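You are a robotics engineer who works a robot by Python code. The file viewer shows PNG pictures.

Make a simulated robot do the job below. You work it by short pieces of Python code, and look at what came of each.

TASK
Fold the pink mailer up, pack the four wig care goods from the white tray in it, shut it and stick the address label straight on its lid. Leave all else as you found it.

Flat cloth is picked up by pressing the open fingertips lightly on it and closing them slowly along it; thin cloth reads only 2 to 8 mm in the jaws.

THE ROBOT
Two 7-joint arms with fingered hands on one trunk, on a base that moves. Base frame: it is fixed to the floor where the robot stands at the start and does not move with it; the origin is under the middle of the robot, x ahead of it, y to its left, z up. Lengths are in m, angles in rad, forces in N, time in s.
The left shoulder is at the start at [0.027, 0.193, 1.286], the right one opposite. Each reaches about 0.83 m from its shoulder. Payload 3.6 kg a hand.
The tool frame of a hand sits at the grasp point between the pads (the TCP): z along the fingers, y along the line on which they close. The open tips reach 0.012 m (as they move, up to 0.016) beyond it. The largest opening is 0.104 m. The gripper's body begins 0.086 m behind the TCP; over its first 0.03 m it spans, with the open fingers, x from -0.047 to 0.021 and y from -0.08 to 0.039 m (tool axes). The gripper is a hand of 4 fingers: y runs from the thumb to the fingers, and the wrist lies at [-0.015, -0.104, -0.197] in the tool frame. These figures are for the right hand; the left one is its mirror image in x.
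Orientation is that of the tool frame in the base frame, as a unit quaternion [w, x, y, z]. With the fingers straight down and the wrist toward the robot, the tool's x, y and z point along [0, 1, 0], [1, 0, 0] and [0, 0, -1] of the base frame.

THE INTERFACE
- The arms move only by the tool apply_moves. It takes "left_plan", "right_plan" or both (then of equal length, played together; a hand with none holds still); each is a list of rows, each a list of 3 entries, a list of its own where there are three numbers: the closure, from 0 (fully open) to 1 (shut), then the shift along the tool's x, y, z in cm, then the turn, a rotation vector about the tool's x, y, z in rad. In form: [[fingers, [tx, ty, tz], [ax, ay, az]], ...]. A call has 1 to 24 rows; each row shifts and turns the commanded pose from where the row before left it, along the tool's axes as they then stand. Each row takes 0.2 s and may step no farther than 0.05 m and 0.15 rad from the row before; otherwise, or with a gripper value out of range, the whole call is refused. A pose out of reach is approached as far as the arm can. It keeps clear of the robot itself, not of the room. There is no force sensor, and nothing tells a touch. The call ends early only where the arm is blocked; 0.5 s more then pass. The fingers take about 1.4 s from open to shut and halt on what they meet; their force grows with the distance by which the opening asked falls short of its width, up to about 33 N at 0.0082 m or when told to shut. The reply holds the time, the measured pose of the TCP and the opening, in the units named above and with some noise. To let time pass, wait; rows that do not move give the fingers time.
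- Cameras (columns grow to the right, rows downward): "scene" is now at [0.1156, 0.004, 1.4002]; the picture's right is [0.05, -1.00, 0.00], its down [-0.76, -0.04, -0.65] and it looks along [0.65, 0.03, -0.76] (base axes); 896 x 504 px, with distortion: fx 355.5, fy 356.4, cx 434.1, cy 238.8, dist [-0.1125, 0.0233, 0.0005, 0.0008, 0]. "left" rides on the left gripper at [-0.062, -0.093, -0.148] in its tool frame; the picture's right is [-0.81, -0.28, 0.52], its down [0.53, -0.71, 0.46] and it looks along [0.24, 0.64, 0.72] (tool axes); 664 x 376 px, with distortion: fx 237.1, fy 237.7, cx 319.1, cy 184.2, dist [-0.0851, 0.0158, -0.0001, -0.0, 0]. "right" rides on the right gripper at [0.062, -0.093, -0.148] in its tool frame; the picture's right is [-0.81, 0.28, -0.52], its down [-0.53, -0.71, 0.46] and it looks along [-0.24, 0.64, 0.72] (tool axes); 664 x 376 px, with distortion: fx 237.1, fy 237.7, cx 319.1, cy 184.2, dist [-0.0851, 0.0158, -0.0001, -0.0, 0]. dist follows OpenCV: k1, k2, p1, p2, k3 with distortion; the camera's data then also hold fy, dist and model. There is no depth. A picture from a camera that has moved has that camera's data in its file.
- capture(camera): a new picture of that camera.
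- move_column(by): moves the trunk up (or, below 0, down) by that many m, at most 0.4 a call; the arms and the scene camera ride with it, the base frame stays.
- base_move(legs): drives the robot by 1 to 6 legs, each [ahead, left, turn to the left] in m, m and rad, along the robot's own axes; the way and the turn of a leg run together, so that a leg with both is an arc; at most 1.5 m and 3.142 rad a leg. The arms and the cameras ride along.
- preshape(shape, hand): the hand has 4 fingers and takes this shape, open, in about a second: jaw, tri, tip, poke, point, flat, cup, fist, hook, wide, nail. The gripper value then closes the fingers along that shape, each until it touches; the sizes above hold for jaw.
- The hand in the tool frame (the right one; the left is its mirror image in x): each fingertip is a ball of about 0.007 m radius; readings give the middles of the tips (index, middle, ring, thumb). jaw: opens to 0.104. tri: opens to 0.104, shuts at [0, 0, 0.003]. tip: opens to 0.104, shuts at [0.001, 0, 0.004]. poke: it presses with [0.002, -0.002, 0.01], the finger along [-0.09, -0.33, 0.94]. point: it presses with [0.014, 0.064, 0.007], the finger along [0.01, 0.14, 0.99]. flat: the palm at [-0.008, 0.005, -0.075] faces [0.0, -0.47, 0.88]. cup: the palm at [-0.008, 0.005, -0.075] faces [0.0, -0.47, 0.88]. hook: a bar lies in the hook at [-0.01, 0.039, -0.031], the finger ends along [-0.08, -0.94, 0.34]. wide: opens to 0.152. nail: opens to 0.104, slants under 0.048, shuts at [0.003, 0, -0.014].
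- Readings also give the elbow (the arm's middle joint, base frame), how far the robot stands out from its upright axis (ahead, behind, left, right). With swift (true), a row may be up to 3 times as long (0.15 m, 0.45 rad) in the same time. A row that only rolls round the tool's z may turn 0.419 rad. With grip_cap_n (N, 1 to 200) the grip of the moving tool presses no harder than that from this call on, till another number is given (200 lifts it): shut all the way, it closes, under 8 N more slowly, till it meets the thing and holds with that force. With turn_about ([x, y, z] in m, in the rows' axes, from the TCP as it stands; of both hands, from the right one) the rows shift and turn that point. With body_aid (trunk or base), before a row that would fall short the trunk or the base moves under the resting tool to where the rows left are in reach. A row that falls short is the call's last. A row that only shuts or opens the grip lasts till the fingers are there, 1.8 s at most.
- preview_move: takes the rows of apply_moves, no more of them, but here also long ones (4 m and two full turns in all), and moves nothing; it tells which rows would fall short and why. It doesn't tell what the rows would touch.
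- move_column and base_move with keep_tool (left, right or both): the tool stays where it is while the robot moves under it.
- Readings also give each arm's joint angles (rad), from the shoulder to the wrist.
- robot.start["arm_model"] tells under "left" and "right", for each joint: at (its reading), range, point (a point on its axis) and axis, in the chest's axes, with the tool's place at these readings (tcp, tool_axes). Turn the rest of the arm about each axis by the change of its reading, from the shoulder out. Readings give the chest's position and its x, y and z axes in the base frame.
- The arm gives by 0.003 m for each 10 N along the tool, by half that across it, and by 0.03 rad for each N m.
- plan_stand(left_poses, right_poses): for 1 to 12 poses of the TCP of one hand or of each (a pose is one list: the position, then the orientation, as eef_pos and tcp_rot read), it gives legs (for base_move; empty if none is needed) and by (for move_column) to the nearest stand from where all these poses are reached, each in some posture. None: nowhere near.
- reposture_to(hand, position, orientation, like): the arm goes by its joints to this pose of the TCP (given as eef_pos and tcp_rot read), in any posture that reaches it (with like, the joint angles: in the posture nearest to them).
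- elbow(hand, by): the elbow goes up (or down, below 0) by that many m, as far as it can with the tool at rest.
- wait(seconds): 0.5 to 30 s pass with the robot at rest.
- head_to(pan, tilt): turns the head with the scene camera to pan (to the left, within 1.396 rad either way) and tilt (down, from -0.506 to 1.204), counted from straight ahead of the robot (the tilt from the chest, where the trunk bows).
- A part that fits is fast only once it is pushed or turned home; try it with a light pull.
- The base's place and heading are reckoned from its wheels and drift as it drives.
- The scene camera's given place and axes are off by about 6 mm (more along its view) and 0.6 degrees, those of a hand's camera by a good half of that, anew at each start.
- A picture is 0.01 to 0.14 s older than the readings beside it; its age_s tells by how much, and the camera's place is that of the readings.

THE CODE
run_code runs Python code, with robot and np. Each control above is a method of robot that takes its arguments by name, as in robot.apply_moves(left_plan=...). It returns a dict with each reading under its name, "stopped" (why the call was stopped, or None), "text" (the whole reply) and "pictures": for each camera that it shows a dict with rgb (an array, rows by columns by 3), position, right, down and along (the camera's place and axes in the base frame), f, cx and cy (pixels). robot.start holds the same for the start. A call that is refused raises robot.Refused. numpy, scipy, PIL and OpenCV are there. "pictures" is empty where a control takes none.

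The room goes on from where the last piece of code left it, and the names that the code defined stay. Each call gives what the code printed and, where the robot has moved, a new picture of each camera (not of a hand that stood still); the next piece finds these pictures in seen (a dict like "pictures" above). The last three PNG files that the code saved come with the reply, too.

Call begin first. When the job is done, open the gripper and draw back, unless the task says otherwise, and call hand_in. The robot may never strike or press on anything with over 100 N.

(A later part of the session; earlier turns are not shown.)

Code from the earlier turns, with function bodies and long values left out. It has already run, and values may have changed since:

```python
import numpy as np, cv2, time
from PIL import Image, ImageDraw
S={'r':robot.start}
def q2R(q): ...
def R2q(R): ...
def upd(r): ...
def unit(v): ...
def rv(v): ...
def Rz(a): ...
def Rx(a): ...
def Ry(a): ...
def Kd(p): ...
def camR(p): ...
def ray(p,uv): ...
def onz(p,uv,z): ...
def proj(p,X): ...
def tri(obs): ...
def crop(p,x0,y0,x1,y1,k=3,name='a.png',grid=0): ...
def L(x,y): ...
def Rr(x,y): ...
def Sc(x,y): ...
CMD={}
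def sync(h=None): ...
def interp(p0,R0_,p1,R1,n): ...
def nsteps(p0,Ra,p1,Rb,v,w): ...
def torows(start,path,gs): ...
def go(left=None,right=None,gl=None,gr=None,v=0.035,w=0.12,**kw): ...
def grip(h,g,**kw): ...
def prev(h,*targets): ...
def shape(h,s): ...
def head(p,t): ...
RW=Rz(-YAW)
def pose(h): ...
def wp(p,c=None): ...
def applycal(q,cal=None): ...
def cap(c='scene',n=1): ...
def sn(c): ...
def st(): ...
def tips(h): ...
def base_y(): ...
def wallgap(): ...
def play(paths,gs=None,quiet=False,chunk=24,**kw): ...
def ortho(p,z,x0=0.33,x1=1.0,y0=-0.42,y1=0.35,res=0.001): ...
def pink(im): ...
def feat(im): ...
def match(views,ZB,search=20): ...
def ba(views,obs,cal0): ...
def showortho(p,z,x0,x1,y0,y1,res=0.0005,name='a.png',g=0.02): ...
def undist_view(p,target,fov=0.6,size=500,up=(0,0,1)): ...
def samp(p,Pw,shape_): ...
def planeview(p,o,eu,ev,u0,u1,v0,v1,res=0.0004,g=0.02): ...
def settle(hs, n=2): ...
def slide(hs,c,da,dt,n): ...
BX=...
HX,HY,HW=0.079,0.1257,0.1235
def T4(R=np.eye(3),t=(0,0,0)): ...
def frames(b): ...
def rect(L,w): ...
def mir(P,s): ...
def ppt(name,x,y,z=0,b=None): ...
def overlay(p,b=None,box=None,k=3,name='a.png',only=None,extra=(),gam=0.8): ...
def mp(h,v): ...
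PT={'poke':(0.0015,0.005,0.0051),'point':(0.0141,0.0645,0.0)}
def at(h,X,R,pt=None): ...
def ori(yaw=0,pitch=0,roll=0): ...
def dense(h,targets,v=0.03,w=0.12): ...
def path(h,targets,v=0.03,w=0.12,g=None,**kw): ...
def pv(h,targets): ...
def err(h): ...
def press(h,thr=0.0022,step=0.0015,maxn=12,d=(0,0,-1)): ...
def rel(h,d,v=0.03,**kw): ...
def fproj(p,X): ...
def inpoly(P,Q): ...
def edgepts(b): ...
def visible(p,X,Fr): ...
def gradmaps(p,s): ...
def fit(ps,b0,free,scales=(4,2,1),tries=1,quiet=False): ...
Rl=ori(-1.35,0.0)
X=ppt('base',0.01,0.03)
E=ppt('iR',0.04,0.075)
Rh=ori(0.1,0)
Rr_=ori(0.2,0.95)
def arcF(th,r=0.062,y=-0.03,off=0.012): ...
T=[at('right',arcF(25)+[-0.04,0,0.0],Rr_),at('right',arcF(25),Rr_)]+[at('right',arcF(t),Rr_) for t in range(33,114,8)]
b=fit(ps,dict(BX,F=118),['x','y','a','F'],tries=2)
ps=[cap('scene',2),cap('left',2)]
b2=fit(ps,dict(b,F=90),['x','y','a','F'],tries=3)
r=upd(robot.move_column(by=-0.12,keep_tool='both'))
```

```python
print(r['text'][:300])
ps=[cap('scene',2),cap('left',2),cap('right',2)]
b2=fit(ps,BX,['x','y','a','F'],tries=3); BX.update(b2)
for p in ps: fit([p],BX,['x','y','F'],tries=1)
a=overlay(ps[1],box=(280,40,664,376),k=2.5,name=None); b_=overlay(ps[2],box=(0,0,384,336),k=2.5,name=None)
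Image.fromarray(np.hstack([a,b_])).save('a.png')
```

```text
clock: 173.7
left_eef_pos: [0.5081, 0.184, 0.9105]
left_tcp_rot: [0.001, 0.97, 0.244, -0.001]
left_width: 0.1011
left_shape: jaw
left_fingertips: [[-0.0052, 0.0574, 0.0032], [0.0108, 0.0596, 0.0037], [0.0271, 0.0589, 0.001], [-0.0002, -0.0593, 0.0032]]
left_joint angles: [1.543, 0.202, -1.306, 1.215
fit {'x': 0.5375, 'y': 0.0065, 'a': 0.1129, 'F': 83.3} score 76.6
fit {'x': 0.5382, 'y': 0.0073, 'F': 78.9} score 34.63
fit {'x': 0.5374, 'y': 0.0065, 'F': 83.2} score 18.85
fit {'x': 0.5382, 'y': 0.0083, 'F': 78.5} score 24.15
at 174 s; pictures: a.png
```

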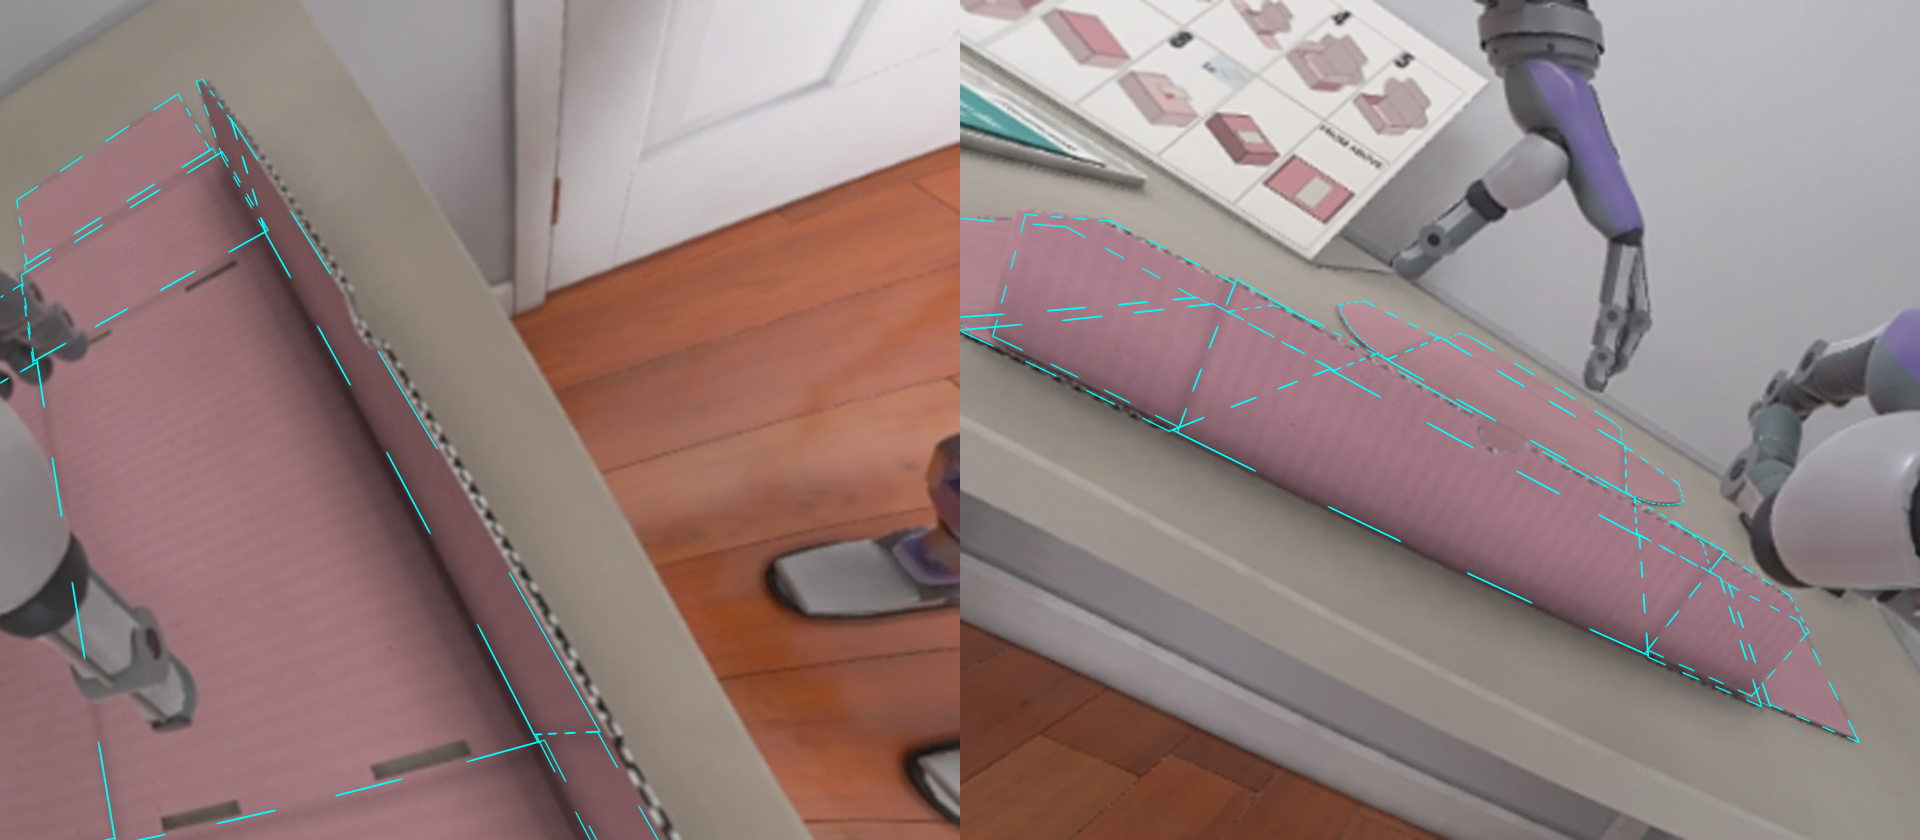

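```python
BX['F']=81
path('right',[(np.array([0.42,-0.14,0.99]),ori(0,0.6)),(np.array([0.58,-0.20,0.95]),ori(0.0,0.1))],chunk=3)
shape('right','hook')
r=upd(robot.move_column(by=-0.06,keep_tool='both')); sync(); st(); print(r['text'][:100],RW@r['chest position'],r['chest axes'],r['trunk travel left (down, up)'])
E=ppt('iR',0.04,0.075); print(E)
Rh=ori(0.1,0)
pv('right',[(E+[0,0,0.08],Rh),(E+[0,0,0.0],Rh)])
D=ppt('dR',0.045,0.135); print(D)
pv('right',[(D+[-0.02,0,0.08],Rh),(D+[-0.02,0,0.0],Rh)])
```

```text
STOPPED None | ['right hand out of reach, approached as far as the arm can: row 2 (row 2: joint 4 at its end (1 is at the shoulder); short by 0.03 m and 0.035 rad)']
right [ 0.3596 -0.1104  0.935 ]
left [0.5377 0.0391 0.9106] y [ 0.21 -0.98  0.  ] z [-0. -0. -1.] w 0.1011 jaw q [1.541, 0.202, -1.306, 1.211, 1.417, -0.998, -0.478] elb [0.344 0.363 1.113]
right [ 0.3609 -0.111   0.9324] y [0.78 0.   0.63] z [ 0.63 -0.   -0.78] w 0.04 hook q [-0.403, 0.433, 0.14, 2.501, -0.208, -0.452, 0.63] elb [-0.126 -0.189  1.011]
t 176.6 stopped None out [0.59, 0.26, 0.301, 0.395]
clock: 176.6
left_eef_pos: [0.5065, 0.1847, 0.9106]
left_tcp_rot: [0.001, 0.97, 0.244, -0.001]
left_ [0.0345 0.1372 1.2397] [[0.894, 0.2496, -0.372], [-0.2689, 0.9632, 0.0], [0.3583, 0.1, 0.9282]] [-0.458, 0.078]
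[ 0.6407 -0.2381  0.801 ]
right every row is in reach
[ 0.8486 -0.1187  0.801 ]
right right hand would fall short: row 1, 2 (row 1: the arm is stretched; short by 0.076 m and 0.105 rad; no clear posture reaches the last pose from here; it does with the base 0.1 m ahead and 0.0 to the left and the trunk moved by -0.15; with body_aid the robot looks for a place from which the rows are in reach)
at 177 s; pictures: scene, right
```

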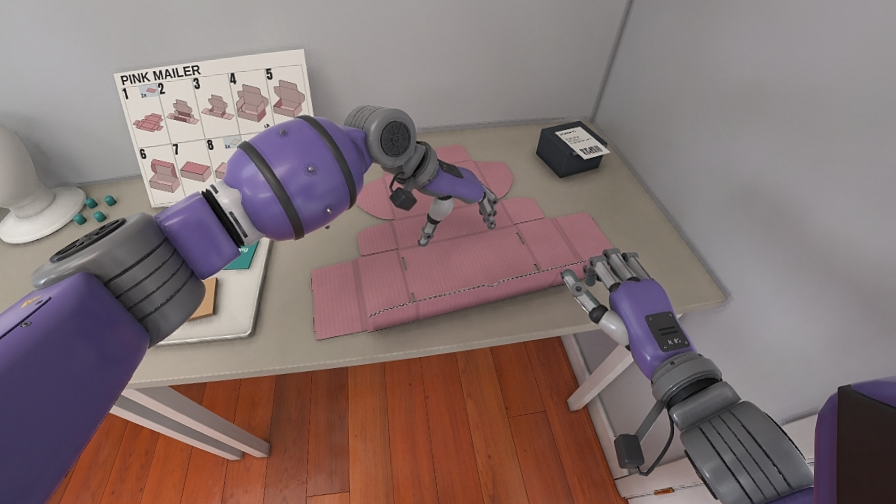

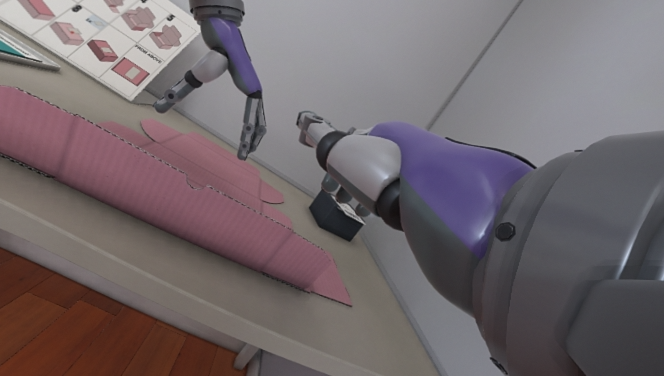

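```python
_play=play
class Halt(Exception): pass
def play(paths,gs=None,soft=False,**kw):
    ok=_play(paths,gs,**kw)
    if not ok and not soft: raise Halt()
    return ok
open('h10.py','w').write('''
_play=play
class Halt(Exception): pass
def play(paths,gs=None,soft=False,**kw):
    ok=_play(paths,gs,**kw)
    if not ok and not soft: raise Halt()
    return ok
''')
path('right',[(np.array([0.48,-0.15,0.94]),ori(0,0.45)),(np.array([0.58,-0.20,0.93]),ori(0.0,0.1))],chunk=3)
Rl=ori(-1.35,0.0)
X=ppt('base',0.035,0.03)
path('left',[(X+[0,0,0.05],Rl),(X+[0,0,0.018],Rl)]); press('left',thr=0.003)
PT['hook']=(-0.0101,0.0381,-0.0085)
E=ppt('iR',0.04,0.075+0.018)
path('right',[at('right',E+[0,0,0.06],Rh),at('right',E+[0,0,0.014],Rh)],chunk=3)
press('right',thr=0.0015,step=0.001); print(tips('right')); print(wallgap())
```

```text
right at [ 0.5804 -0.1996  0.93  ] err mm [0.4 0.4 0. ] rot [ 0.005  0.001 -0.003] w 0.04
left at [0.5694 0.0378 0.8202] err mm [ 0.5 -2.5  1.2] rot [ 0.004 -0.002  0.005] w 0.1011
left at [0.5694 0.039  0.8141] err mm [ 0.4 -1.3  4.1] rot [-0.01  -0.004 -0.001] w 0.1016
left press cmd [0.5689 0.0403 0.81  ] err [ 0.4 -1.3  4.1] tips z [0.8115 0.8113 0.8138 0.8103] n 6
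right at [ 0.6194 -0.2302  0.8074] err mm [-0.3 -0.3  0.9] rot [ 0.01   0.001 -0.007] w 0.04
right press cmd [ 0.6197 -0.2298  0.8055] err [ 1.  -0.4  1.6] tips z [0.8232 0.8167 0.8225 0.8489] n 1
[[ 0.6521 -0.2193  0.8232]
 [ 0.6585 -0.2357  0.8167]
 [ 0.6541 -0.2549  0.8225]
 [ 0.663  -0.1774  0.8489]]
0.14354707591513877
at 187 s; pictures: scene, right, left
```

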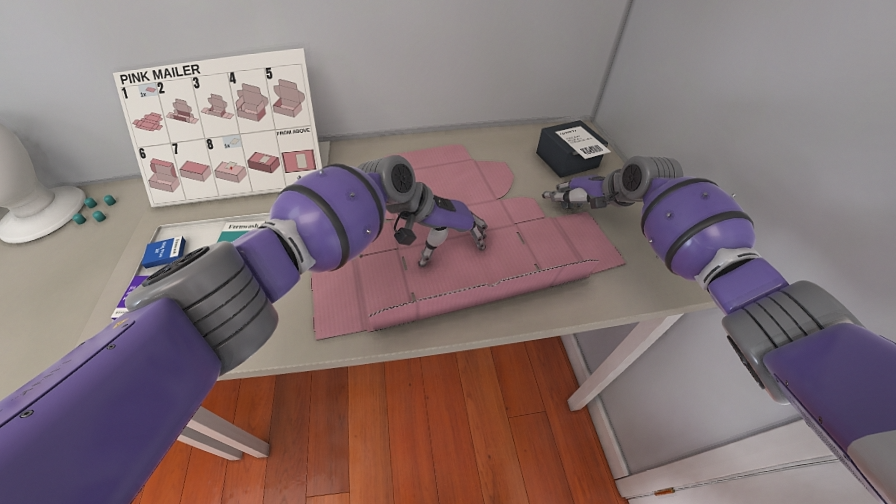

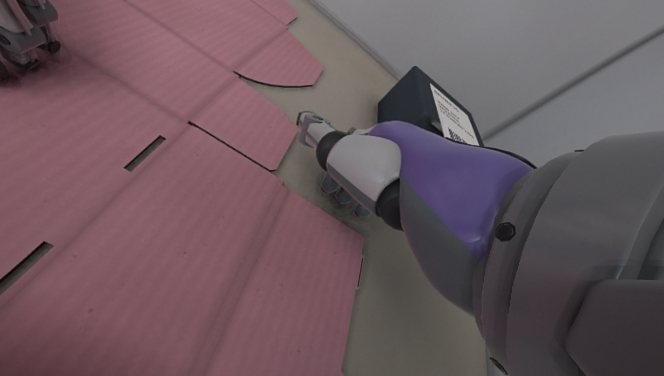

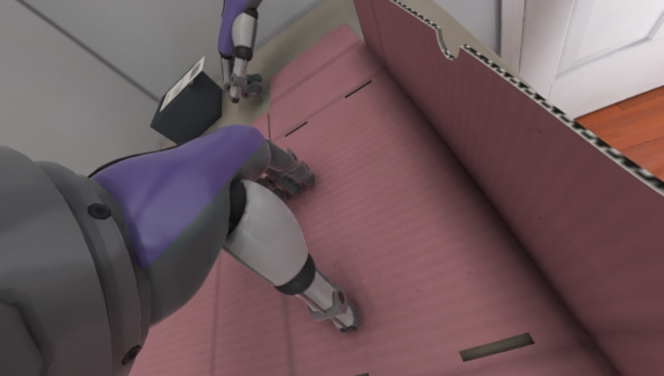

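```python
src11=r'''
def touch(h,fi,thr=0.002,step=0.0015,maxn=12,verbose=True):
    off=tips(h)[fi,2]-CMD[h][0][2]; log=[]
    for i in range(maxn):
        play({h:[(CMD[h][0]+[0,0,-step],CMD[h][1])]},quiet=True)
        z=tips(h)[fi,2]; e=z-CMD[h][0][2]-off; log.append((round(float(z),4),round(float(e)*1000,1)))
        if e>thr: break
    if verbose: print(h,'touch',log,'cmd',CMD[h][0])
'''
open('h11.py','w').write(src11); exec(src11)
touch('right',1,thr=0.002)
d=Rz(BX['a'])@[-1,0,0]
p0=cap('right',2)
rel('right',d*0.022,v=0.004); print(tips('right')); p1=cap('right',2); l1=cap('left',2)
rel('right',[0,0,0.02],v=0.005); print(tips('right')); p2=cap('right',2)
Image.fromarray(np.hstack([cv2.resize(p['rgb'][120:300,240:420],None,fx=3.3,fy=3.3,interpolation=cv2.INTER_CUBIC) for p in(p0,p1,p2)])).save('a.png')
```

```text
right touch [(0.815, -0.2), (0.8116, -2.1), (0.8113, -0.9), (0.8094, -1.3), (0.8081, -1.1), (0.8063, -1.4), (0.8077, 1.6), (0.8071, 2.4)] cmd [ 0.6197 -0.2298  0.7935]
right at [ 0.5991 -0.2312  0.7965] err mm [1.3 1.1 3. ] rot [ 0.005 -0.012  0.003] w 0.04
[[ 0.6304 -0.2201  0.8128]
 [ 0.6378 -0.237   0.8075]
 [ 0.6324 -0.2558  0.8123]
 [ 0.6411 -0.1782  0.8384]]
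right at [ 0.5969 -0.2323  0.8149] err mm [-0.9 -0.   1.4] rot [ 0.007 -0.002  0.002] w 0.04
[[ 0.6283 -0.2214  0.8309]
 [ 0.6336 -0.2388  0.8248]
 [ 0.6304 -0.257   0.8303]
 [ 0.6394 -0.1795  0.8566]]
at 194 s; pictures: scene, right, a.png
```

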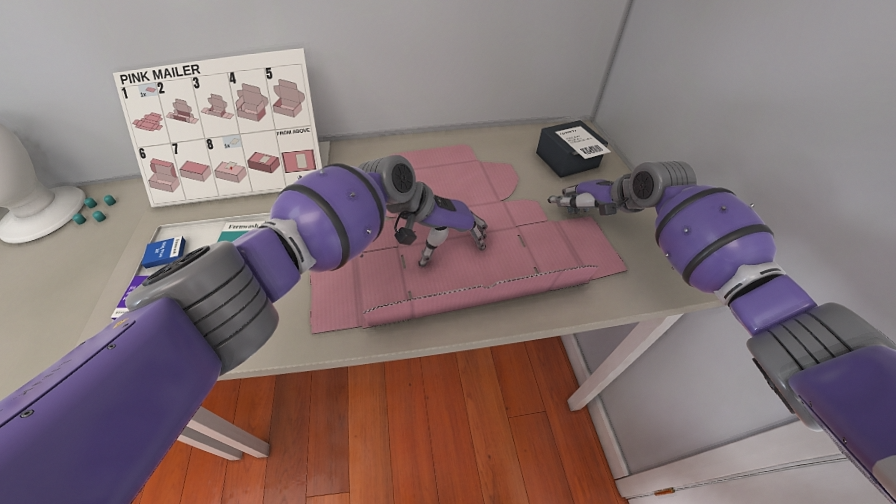

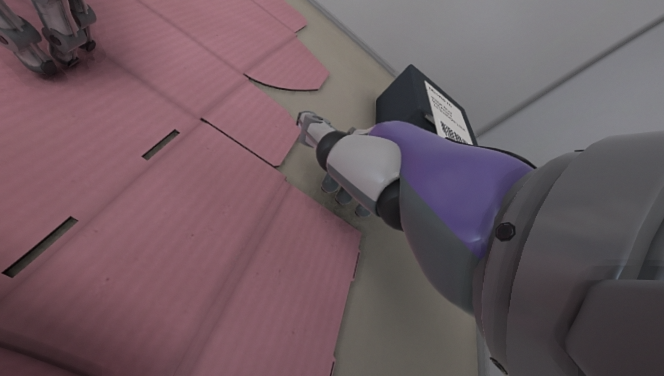

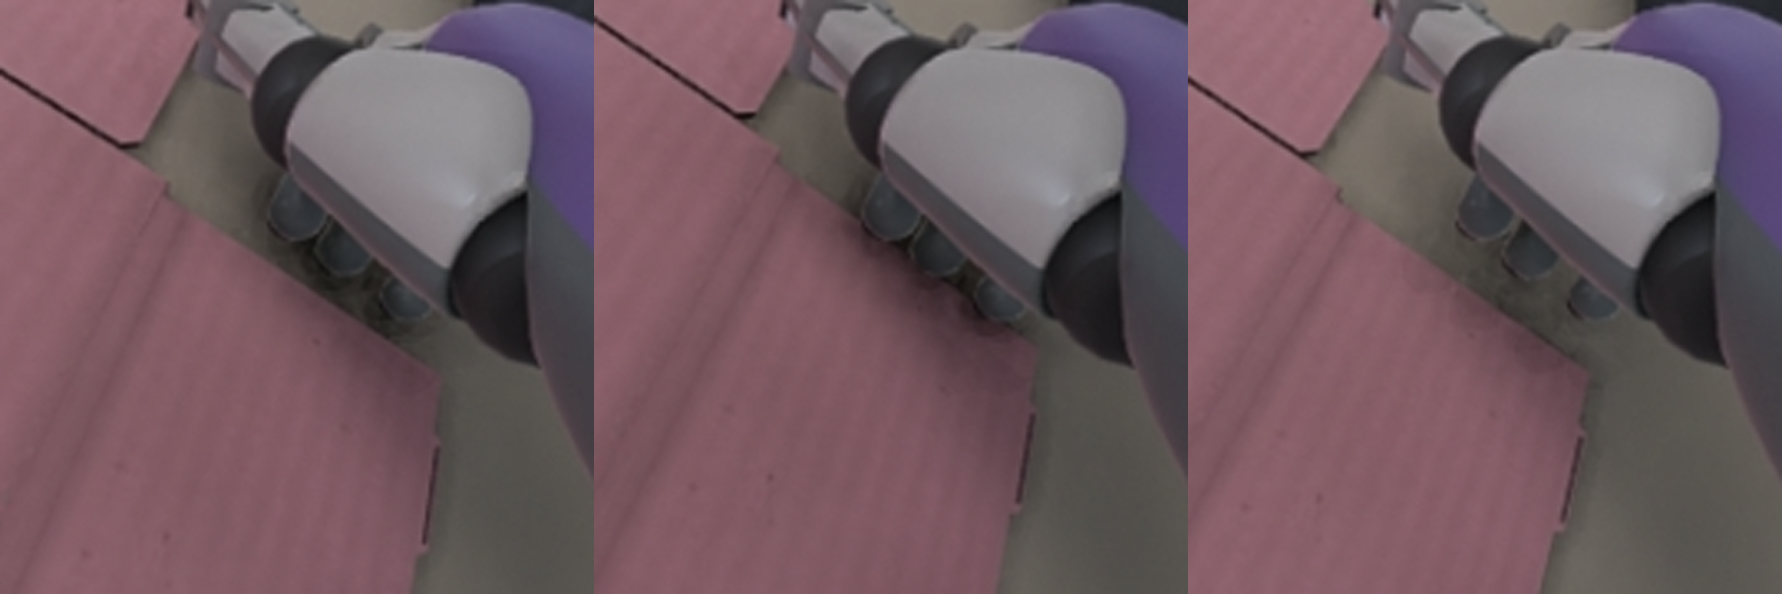

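```python
rel('right',[0,0,0.11],quiet=True); rel('left',[0,0,0.10],quiet=True)
path('left',[(np.array([0.55,0.24,0.95]),ori(-0.9,0.0))])
shape('right','jaw')
ps=[cap('scene',2),cap('left',2),cap('right',2)]
BX.update(fit(ps,dict(BX,a=0.08),['x','y','a','F'],tries=3))
def wallgrip(panel,r,y,b=None,zoff=-0.0015):
    return ppt(panel,r,y,zoff,b)
Rg=ori(BX['a'],np.radians(90-BX['F']))
X=wallgrip('F',0.04,0.025)
T=[(X-Rg[:,2]*0.075,Rg),(X,Rg)]
pv('right',T+[(X+[-0.10,0.01,0],Rg)])
path('right',T[:1],g=0.4,chunk=4); path('right',T[1:],v=0.02)
print(tips('right'))
```

```text
left at [0.5487 0.2405 0.9504] err mm [-1.3  0.5  0.4] rot [ 0.004  0.003 -0.001] w 0.1018
fit {'x': 0.537, 'y': 0.01, 'a': 0.0649, 'F': 61.2} score 91.95
right every row is in reach
right at [ 0.4034 -0.0227  0.9011] err mm [0.2 1.1 0. ] rot [ 0.008 -0.003  0.002] w 0.0616
right at [ 0.4399 -0.0173  0.8371] err mm [0.7 4.1 1.8] rot [ 0.008 -0.003  0.002] w 0.0616
[[ 0.4747 -0.0088  0.8524]
 [ 0.4755 -0.0262  0.8528]
 [ 0.4756 -0.0434  0.8556]
 [ 0.4074 -0.0195  0.8153]]
at 204 s; pictures: scene, right, left
```

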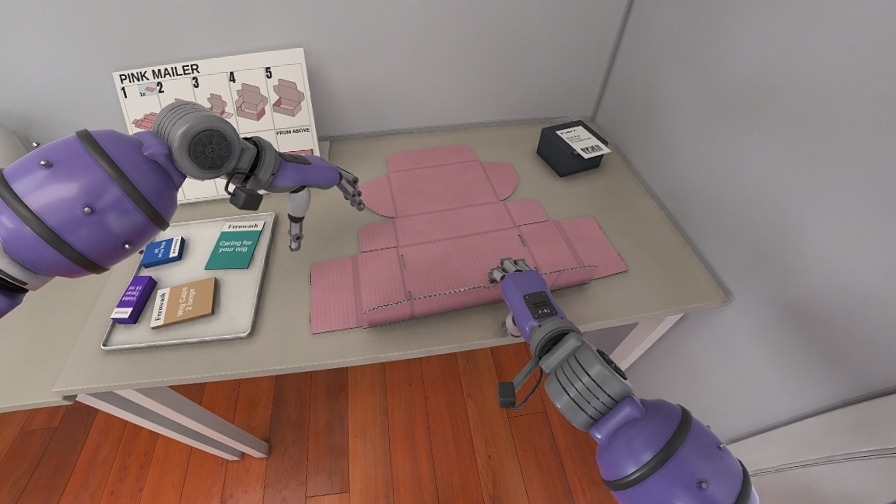

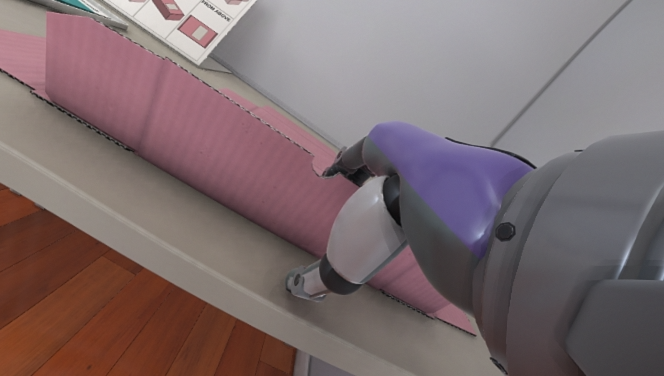

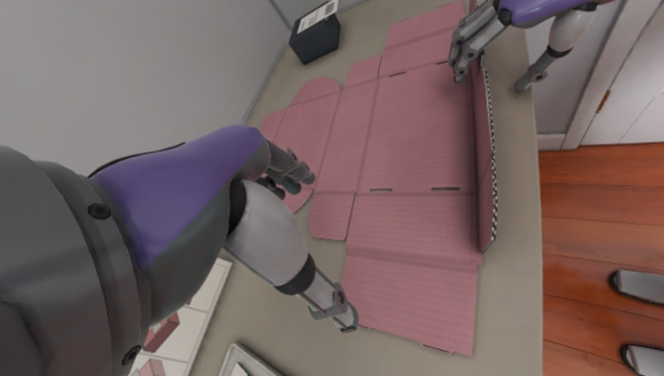

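```python
ps=[cap('scene',2),cap('left',2),cap('right',2)]
for f0 in (60,70,80,90): b=fit(ps,dict(BX,F=f0),['x','y','a','F'],scales=(2,1))
a=overlay(ps[1],dict(BX,F=78),box=(330,0,600,376),k=2.5,name=None); b_=overlay(ps[2],dict(BX,F=78),box=(0,0,500,376),k=2.5,name=None)
Image.fromarray(np.hstack([a,b_])).save('a.png')
```

```text
fit {'x': 0.5371, 'y': 0.0105, 'a': 0.0669, 'F': 61.1} score 76.28
fit {'x': 0.5371, 'y': 0.0105, 'a': 0.0668, 'F': 61.1} score 76.26
fit {'x': 0.5367, 'y': 0.0113, 'a': 0.0659, 'F': 82.8} score 78.14
fit {'x': 0.5364, 'y': 0.0105, 'a': 0.0635, 'F': 89.7} score 74.95
at 204 s; pictures: a.png
```

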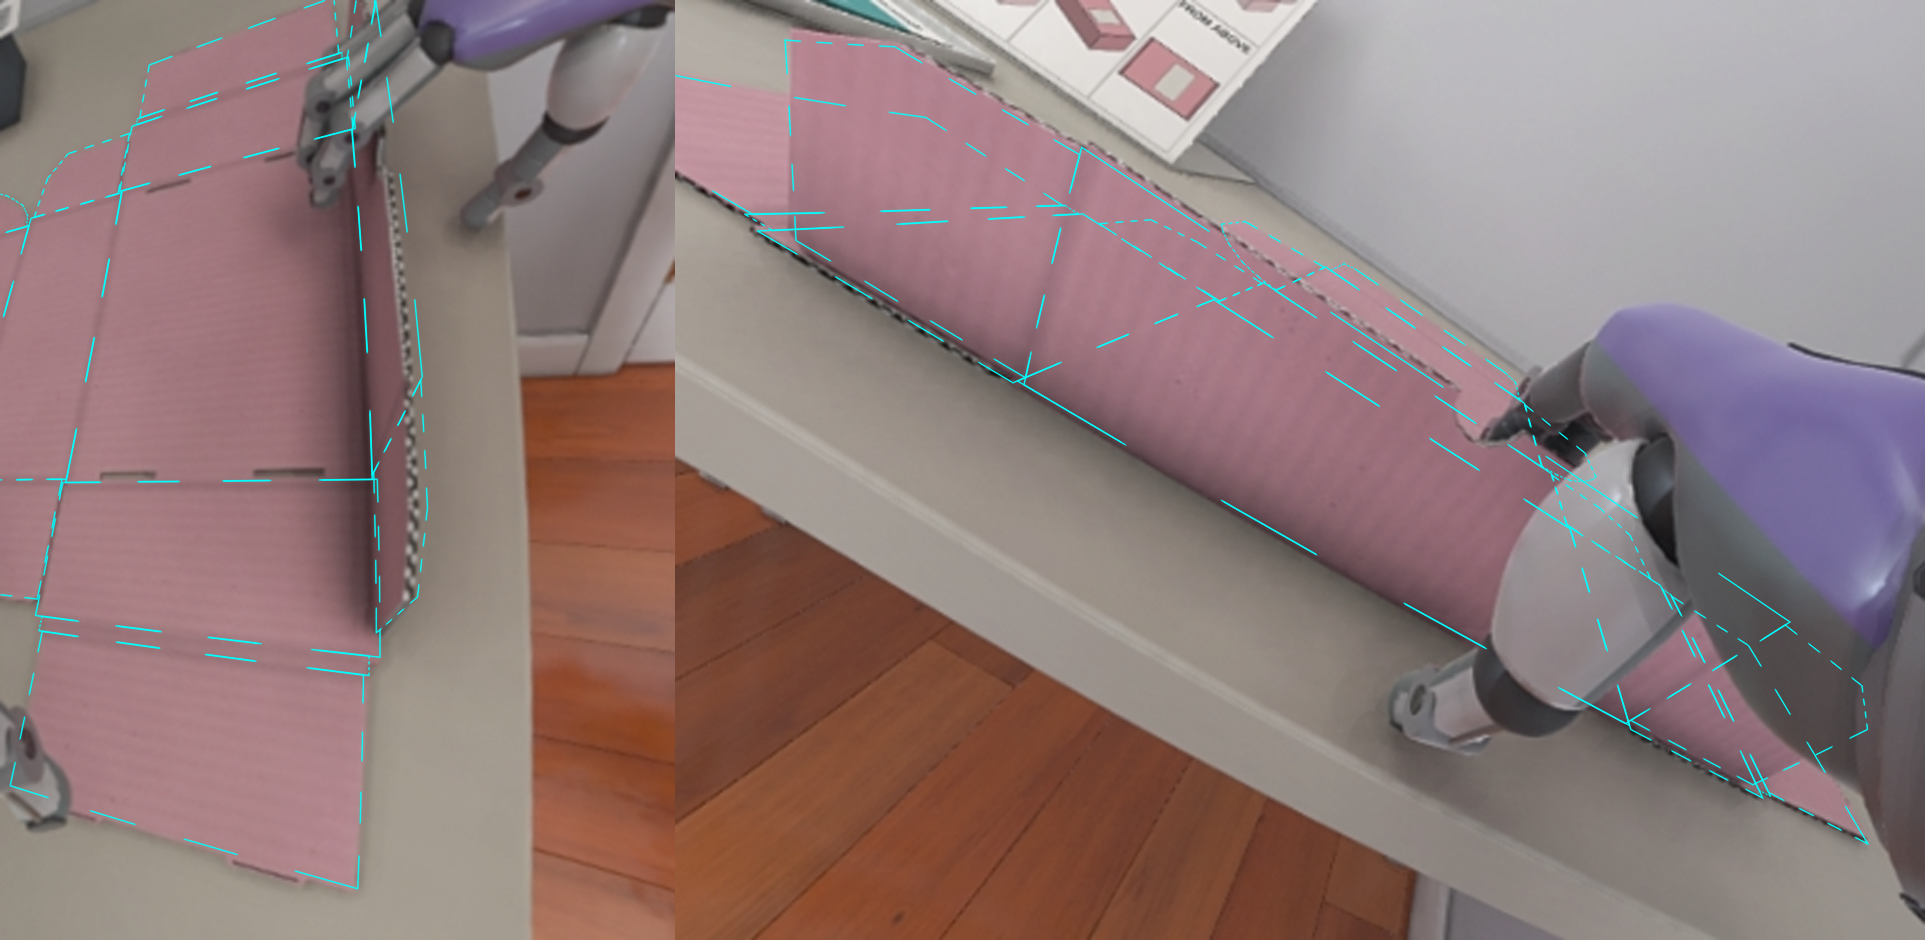

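```python
BX.update(x=0.5367,y=0.0113,a=0.066,F=82)
Rg=ori(BX['a'],np.radians(8)); X=wallgrip('F',0.04,0.028)
path('right',[(X,Rg)],v=0.02)
grip('right',1,grip_cap_n=12); print(S['r']['right_fingertips'])
pv('right',[(X+[-0.10,0.01,0],ori(0,np.radians(8)))])
slide(['right'],(BX['x'],BX['y']),-0.066,(-0.098,0.005),12)
ps=[cap('scene',2),cap('left',2)]
BX.update(fit(ps,dict(BX,x=0.439,y=0.016,a=0),['x','y','a'],tries=3))
overlay(ps[0],k=3)
```

```text
right at [ 0.4514 -0.0212  0.8417] err mm [-1.3  1.2  1.3] rot [ 0.008  0.004 -0.005] w 0.0616
right at [ 0.4518 -0.0214  0.8419] err mm [-0.9  1.   1.5] rot [ 0.009  0.002 -0.005] w 0.0
[[0.0067, 0.0032, 0.0045], [-0.0112, 0.0035, 0.0038], [-0.028, 0.0013, 0.0014], [-0.0001, -0.012, 0.0029]]
right every row is in reach
right at [ 0.3531 -0.0102  0.8421] err mm [0.4 1.5 1.7] rot [ 0.01  -0.     0.001] w 0.0
fit {'x': 0.4364, 'y': 0.0117, 'a': -0.0728} score 61.48
a.png box (276, 143, 685, 395) k 3
at 211 s; pictures: scene, right, a.png
```

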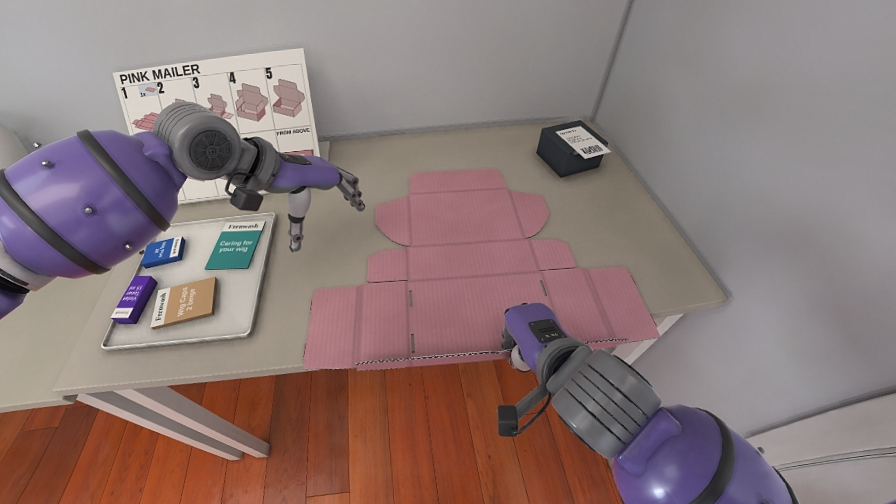

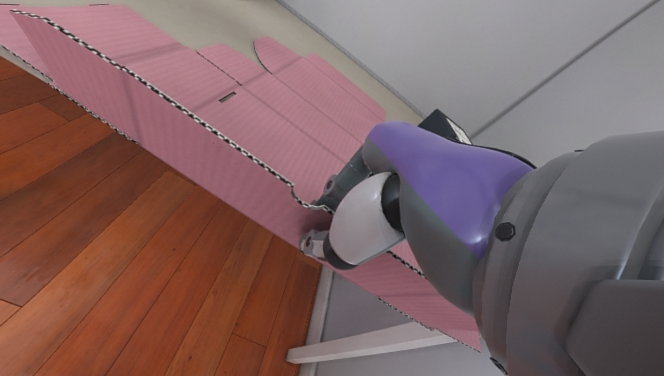

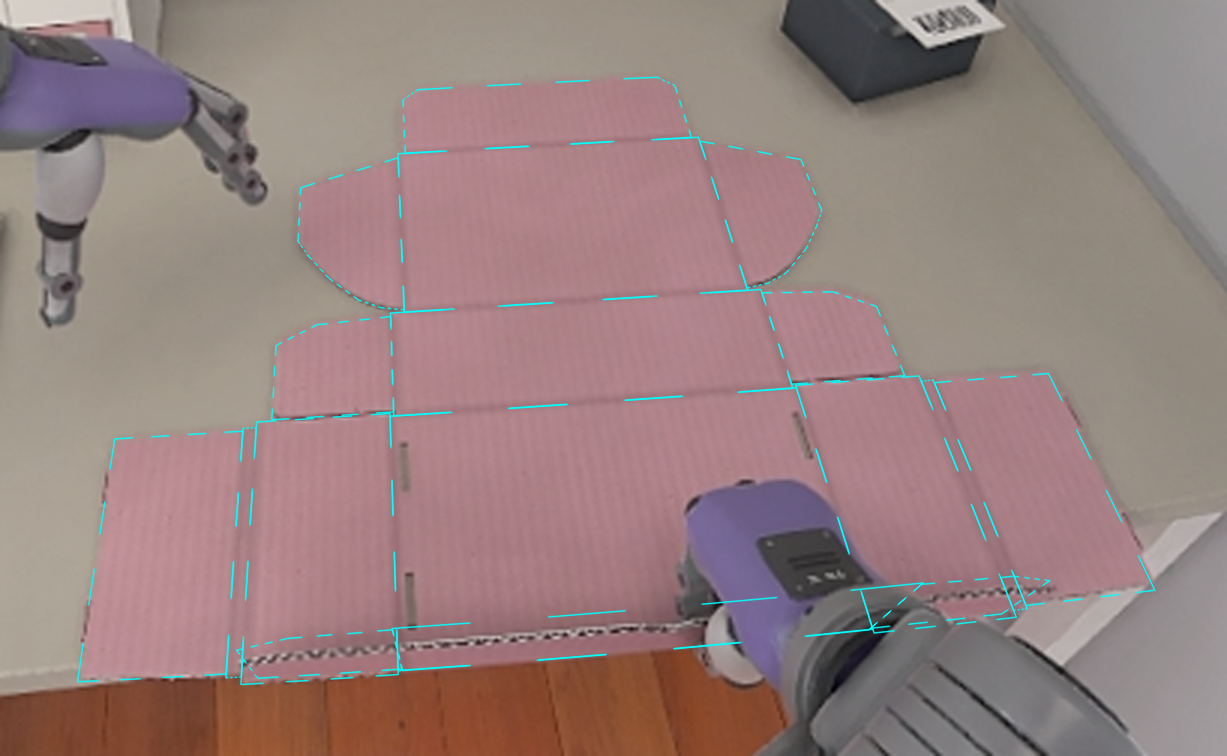

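```python
slide(['right'],(BX['x'],BX['y']),0.073,(0.024,0.004),6)
ps=[cap('scene',2),cap('left',2)]
BX.update(fit(ps,dict(BX,x=0.46,y=0.016,a=0),['x','y','a'],tries=3))
Rl=ori(-1.45,0.0); X=ppt('B',0.030,0.05)
pv('left',[(X+[0,0,0.06],Rl),(X+[0,0,0.012],Rl)])
def liftbase(be,rot,p0,R0_):
    # front crease swings about the back crease by be; hand (and front wall) turn by rot
    Bc=ppt('base',HX,0); Fc=ppt('base',-HX,0); ax=Rz(BX['a'])@[0,1,0]
    Fc2=Bc+rv(ax*np.radians(be))@(Fc-Bc); Q=rv(ax*np.radians(rot))
    return (Fc2+Q@(p0-Fc),Q@R0_)
p0,R0_=CMD['right']
for k in (0.7,0.5,0.3):
    pv('right',[liftbase(be,be*k,p0,R0_) for be in range(5,66,10)])
```

```text
right at [ 0.3782 -0.013   0.8409] err mm [-0.4  0.7  0.5] rot [ 0.009 -0.005 -0.   ] w 0.0
fit {'x': 0.4602, 'y': 0.0099, 'a': -0.0441} score 63.72
left every row is in reach
right every row is in reach
right every row is in reach
right every row is in reach
at 213 s; pictures: scene, right
```

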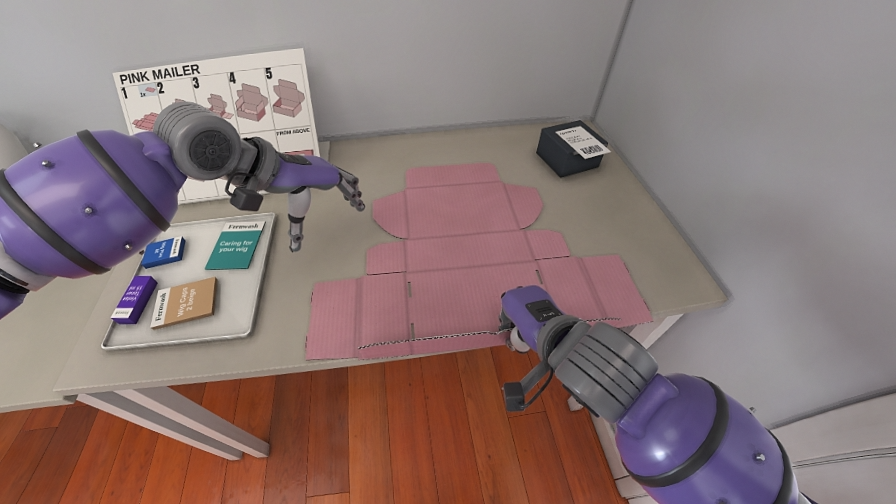

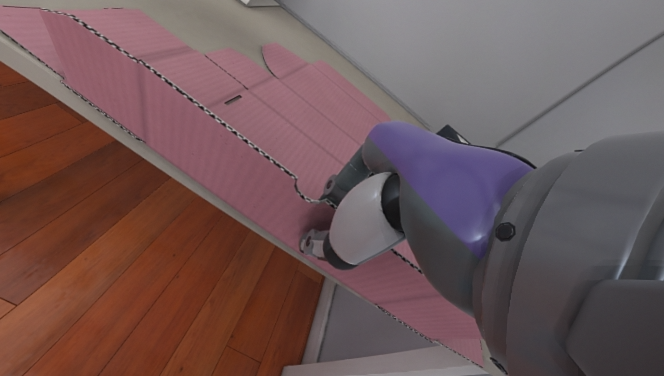

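```python
Rl=Ry(0.2)@ori(-1.55,0.0); X=ppt('B',0.028,0.06)
if pv('left',[(X+[0,0,0.06],Rl),(X+[0,0,0.008],Rl)]):
    path('left',[(X+[0,0,0.08],Rl),(X+[0,0,0.022],Rl)]); press('left',thr=0.004); st()
    p0,R0_=CMD['right']
    path('right',[liftbase(be,be*0.5,p0,R0_) for be in range(5,41,5)])
```

```text
left left hand would fall short: row 1, 2 (row 1: the arm is stretched; short by 0.013 m and 0.052 rad; the last pose is in reach with the trunk moved by -0.05 m; with body_aid the robot looks for a place from which the rows are in reach)
at 213 s; pictures: scene
```

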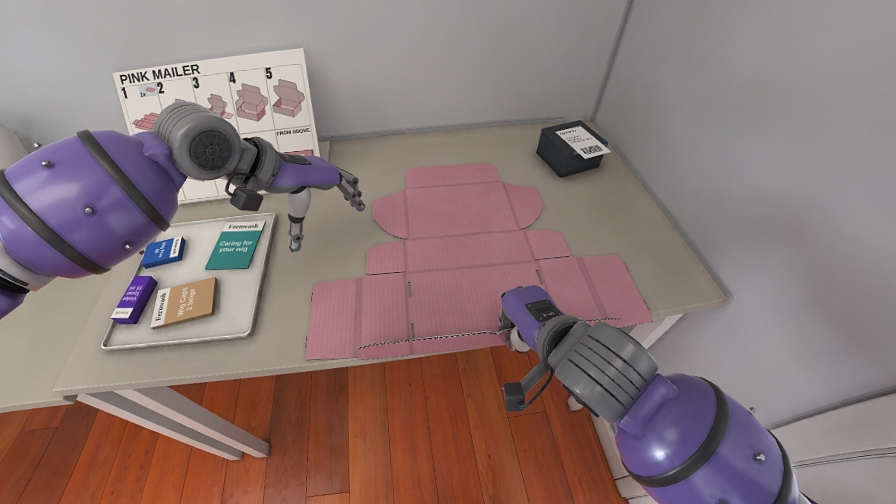

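```python
r=upd(robot.move_column(by=-0.06,keep_tool='both')); print(RW@r['chest position'],r['chest axes'][0],r['trunk travel left (down, up)'],r['stopped']); 
print(err('right'),err('left')); sync(); st()
X=ppt('B',0.028,0.07)
pv('left',[(X+[0,0,0.06],Rl),(X+[0,0,0.008],Rl)])
p0,R0_=CMD['right']
for k in (0.5,0.35):
    pv('right',[liftbase(be,be*k,p0,R0_) for be in range(5,61,5)])
```

```text
[0.0475 0.138  1.1992] [0.8634, 0.2411, -0.4431] [-0.42, 0.116] None
[0.0006 0.0012 0.0018] [-0.0017  0.0004  0.0009]
left [0.5483 0.2404 0.9509] y [ 0.62 -0.78 -0.  ] z [-0.  0. -1.] w 0.1018 jaw q [1.649, 0.801, -1.183, 1.749, 1.339, -1.075, -0.016] elb [0.292 0.531 1.112]
right [ 0.3792 -0.0126  0.8422] y [0.99 0.07 0.14] z [ 0.14  0.02 -0.99] w 0.0 jaw q [0.288, 0.597, -0.403, 2.489, 0.021, -1.37, 0.653] elb [ 0.047 -0.221  0.925]
t 213.9 stopped None out [0.619, 0.26, 0.472, 0.431]
left left hand would fall short: row 2 (row 2: the arm is stretched; short by 0.009 m and 0.0 rad; the last pose is in reach with the trunk moved by -0.15 m; with body_aid the robot looks for a place from which the rows are in reach)
right every row is in reach
right right hand would fall short: row 2 (row 2: joint 4 at its end (1 is at the shoulder); short by 0.015 m and 0.035 rad; another posture of the arm reaches the last pose; with body_aid the robot looks for a place from which the rows are in reach)
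at 214 s; pictures: scene
```

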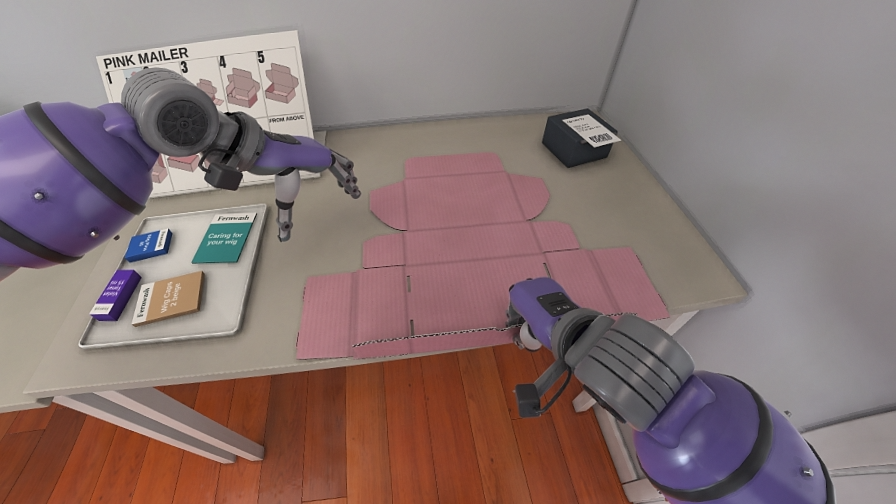

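```python
Rl=Ry(0.06)@ori(-1.48,0.0); X=ppt('B',0.026,0.07)
if pv('left',[(X+[0,0,0.06],Rl),(X+[0,0,0.004],Rl)]):
    path('left',[(X+[0,0,0.08],Rl),(X+[0,0,0.020],Rl)]); press('left',thr=0.004); st()
    pF,RF=CMD['right']
    path('right',[liftbase(be,be*0.52,pF,RF) for be in range(5,41,5)])
```

```text
left every row is in reach
left at [0.5653 0.0757 0.8191] err mm [-2.9  0.5 -1.9] rot [-0.002  0.     0.   ] w 0.1018
left at [0.5695 0.0746 0.8155] err mm [ 1.3 -0.6  5. ] rot [-0.019 -0.008 -0.003] w 0.1021
left press cmd [0.5682 0.0752 0.8105] err [ 1.3 -0.6  5. ] tips z [0.8134 0.8121 0.8139 0.812 ] n 7
left [0.5695 0.0746 0.8155] y [ 0.09 -1.    0.01] z [-0.05 -0.02 -1.  ] w 0.1021 jaw q [1.552, 0.141, -1.222, 0.883, 1.597, -1.072, -0.949] elb [0.35  0.347 1.052]
right [ 0.3787 -0.0125  0.8425] y [0.99 0.07 0.15] z [ 0.14  0.02 -0.99] w 0.0 jaw q [0.288, 0.597, -0.403, 2.491, 0.023, -1.372, 0.651] elb [ 0.045 -0.22   0.926]
t 220.0 stopped None out [0.635, 0.26, 0.287, 0.431]
right at [ 0.4288 -0.0159  0.9428] err mm [-2.  -1.   1.4] rot [-0.003  0.006 -0.001] w 0.0
at 222 s; pictures: scene, right, left
```

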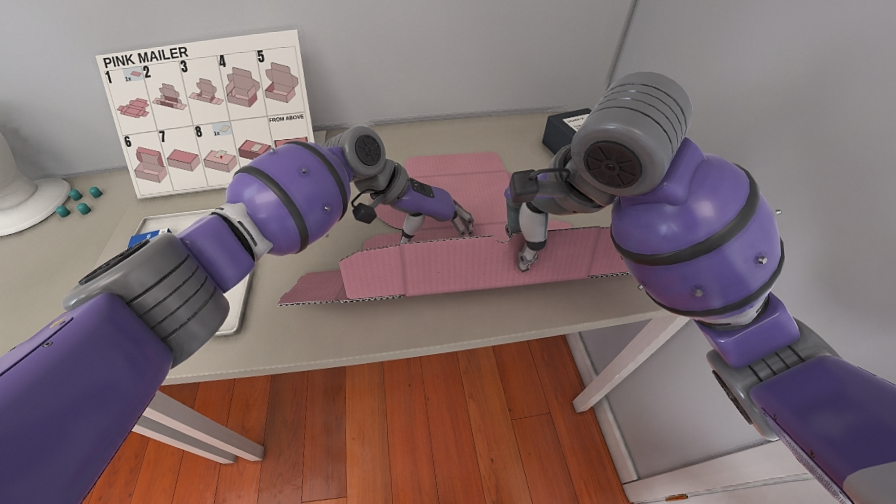

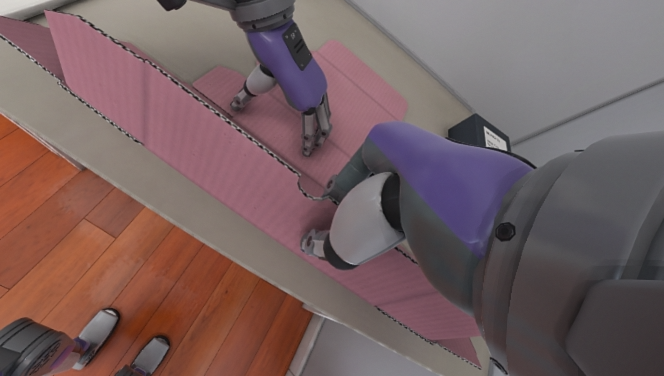

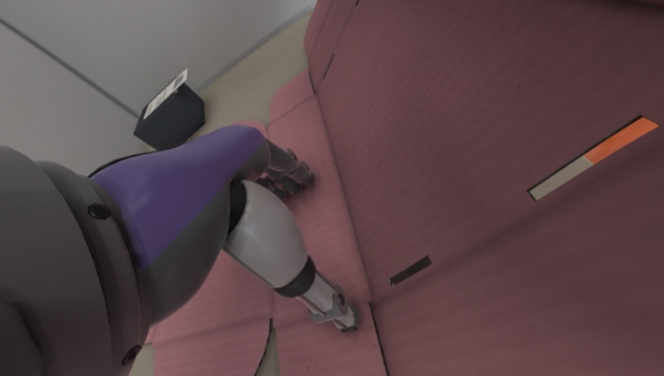

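```python
path('right',[liftbase(be,be*0.5,pF,RF) for be in (45,50,54,58)])
p1=cap('right',1); st()
upd(robot.wait(seconds=1.5))
path('right',[liftbase(be,be*0.5,pF,RF) for be in (50,42,35)])
path('left',[(CMD['left'][0]+[0.01,0.02,0.05],Rl),(np.array([0.58,0.26,0.97]),ori(-1.2,0.2)),(np.array([0.58,0.33,0.97]),ori(-1.2,0.3))])
path('right',[liftbase(be,be*0.5,pF,RF) for be in (28,21,14,7,0)])
Image.fromarray(p1['rgb']).save('b.png')
ps=[cap('scene',2),cap('left',2),cap('right',2)]
for B0 in (15,25,35): b=fit(ps,dict(BX,B=B0),['x','y','a','B','lid'],tries=1)
```

```text
right at [ 0.4724 -0.019   0.9709] err mm [-1.1 -2.3 -0.6] rot [-0.006  0.007 -0.   ] w 0.0
left [0.5702 0.0741 0.8174] y [ 0.09 -1.    0.02] z [-0.05 -0.03 -1.  ] w 0.0948 jaw q [1.555, 0.145, -1.218, 0.89, 1.599, -1.07, -0.946] elb [0.352 0.348 1.056]
right [ 0.4724 -0.019   0.9709] y [ 0.93  0.07 -0.36] z [-0.36  0.04 -0.93] w 0.0 jaw q [1.299, 0.597, -0.571, 1.972, 0.932, -1.983, 0.766] elb [ 0.279 -0.216  1.027]
t 225.7 stopped None out [0.635, 0.26, 0.287, 0.431]
right at [ 0.4176 -0.0143  0.9299] err mm [-2.6  0.1 -1.3] rot [-0.002 -0.002  0.   ] w 0.0
left at [0.579  0.329  0.9681] err mm [-1.  -1.  -1.9] rot [ 0.003 -0.002  0.003] w 0.0952
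right at [ 0.3794 -0.0142  0.8424] err mm [ 0.2 -1.6  0.2] rot [-0.004  0.002 -0.002] w 0.0
fit {'x': 0.4605, 'y': 0.0104, 'a': -0.0437, 'B': 22.4, 'lid': 0.1} score 91.08
fit {'x': 0.4606, 'y': 0.0094, 'a': -0.0442, 'B': 23.1, 'lid': -0.9} score 90.88
fit {'x': 0.4606, 'y': 0.0105, 'a': -0.0432, 'B': 22.0, 'lid': 17.4} score 73.78
at 238 s; pictures: scene, right, left, b.png
```

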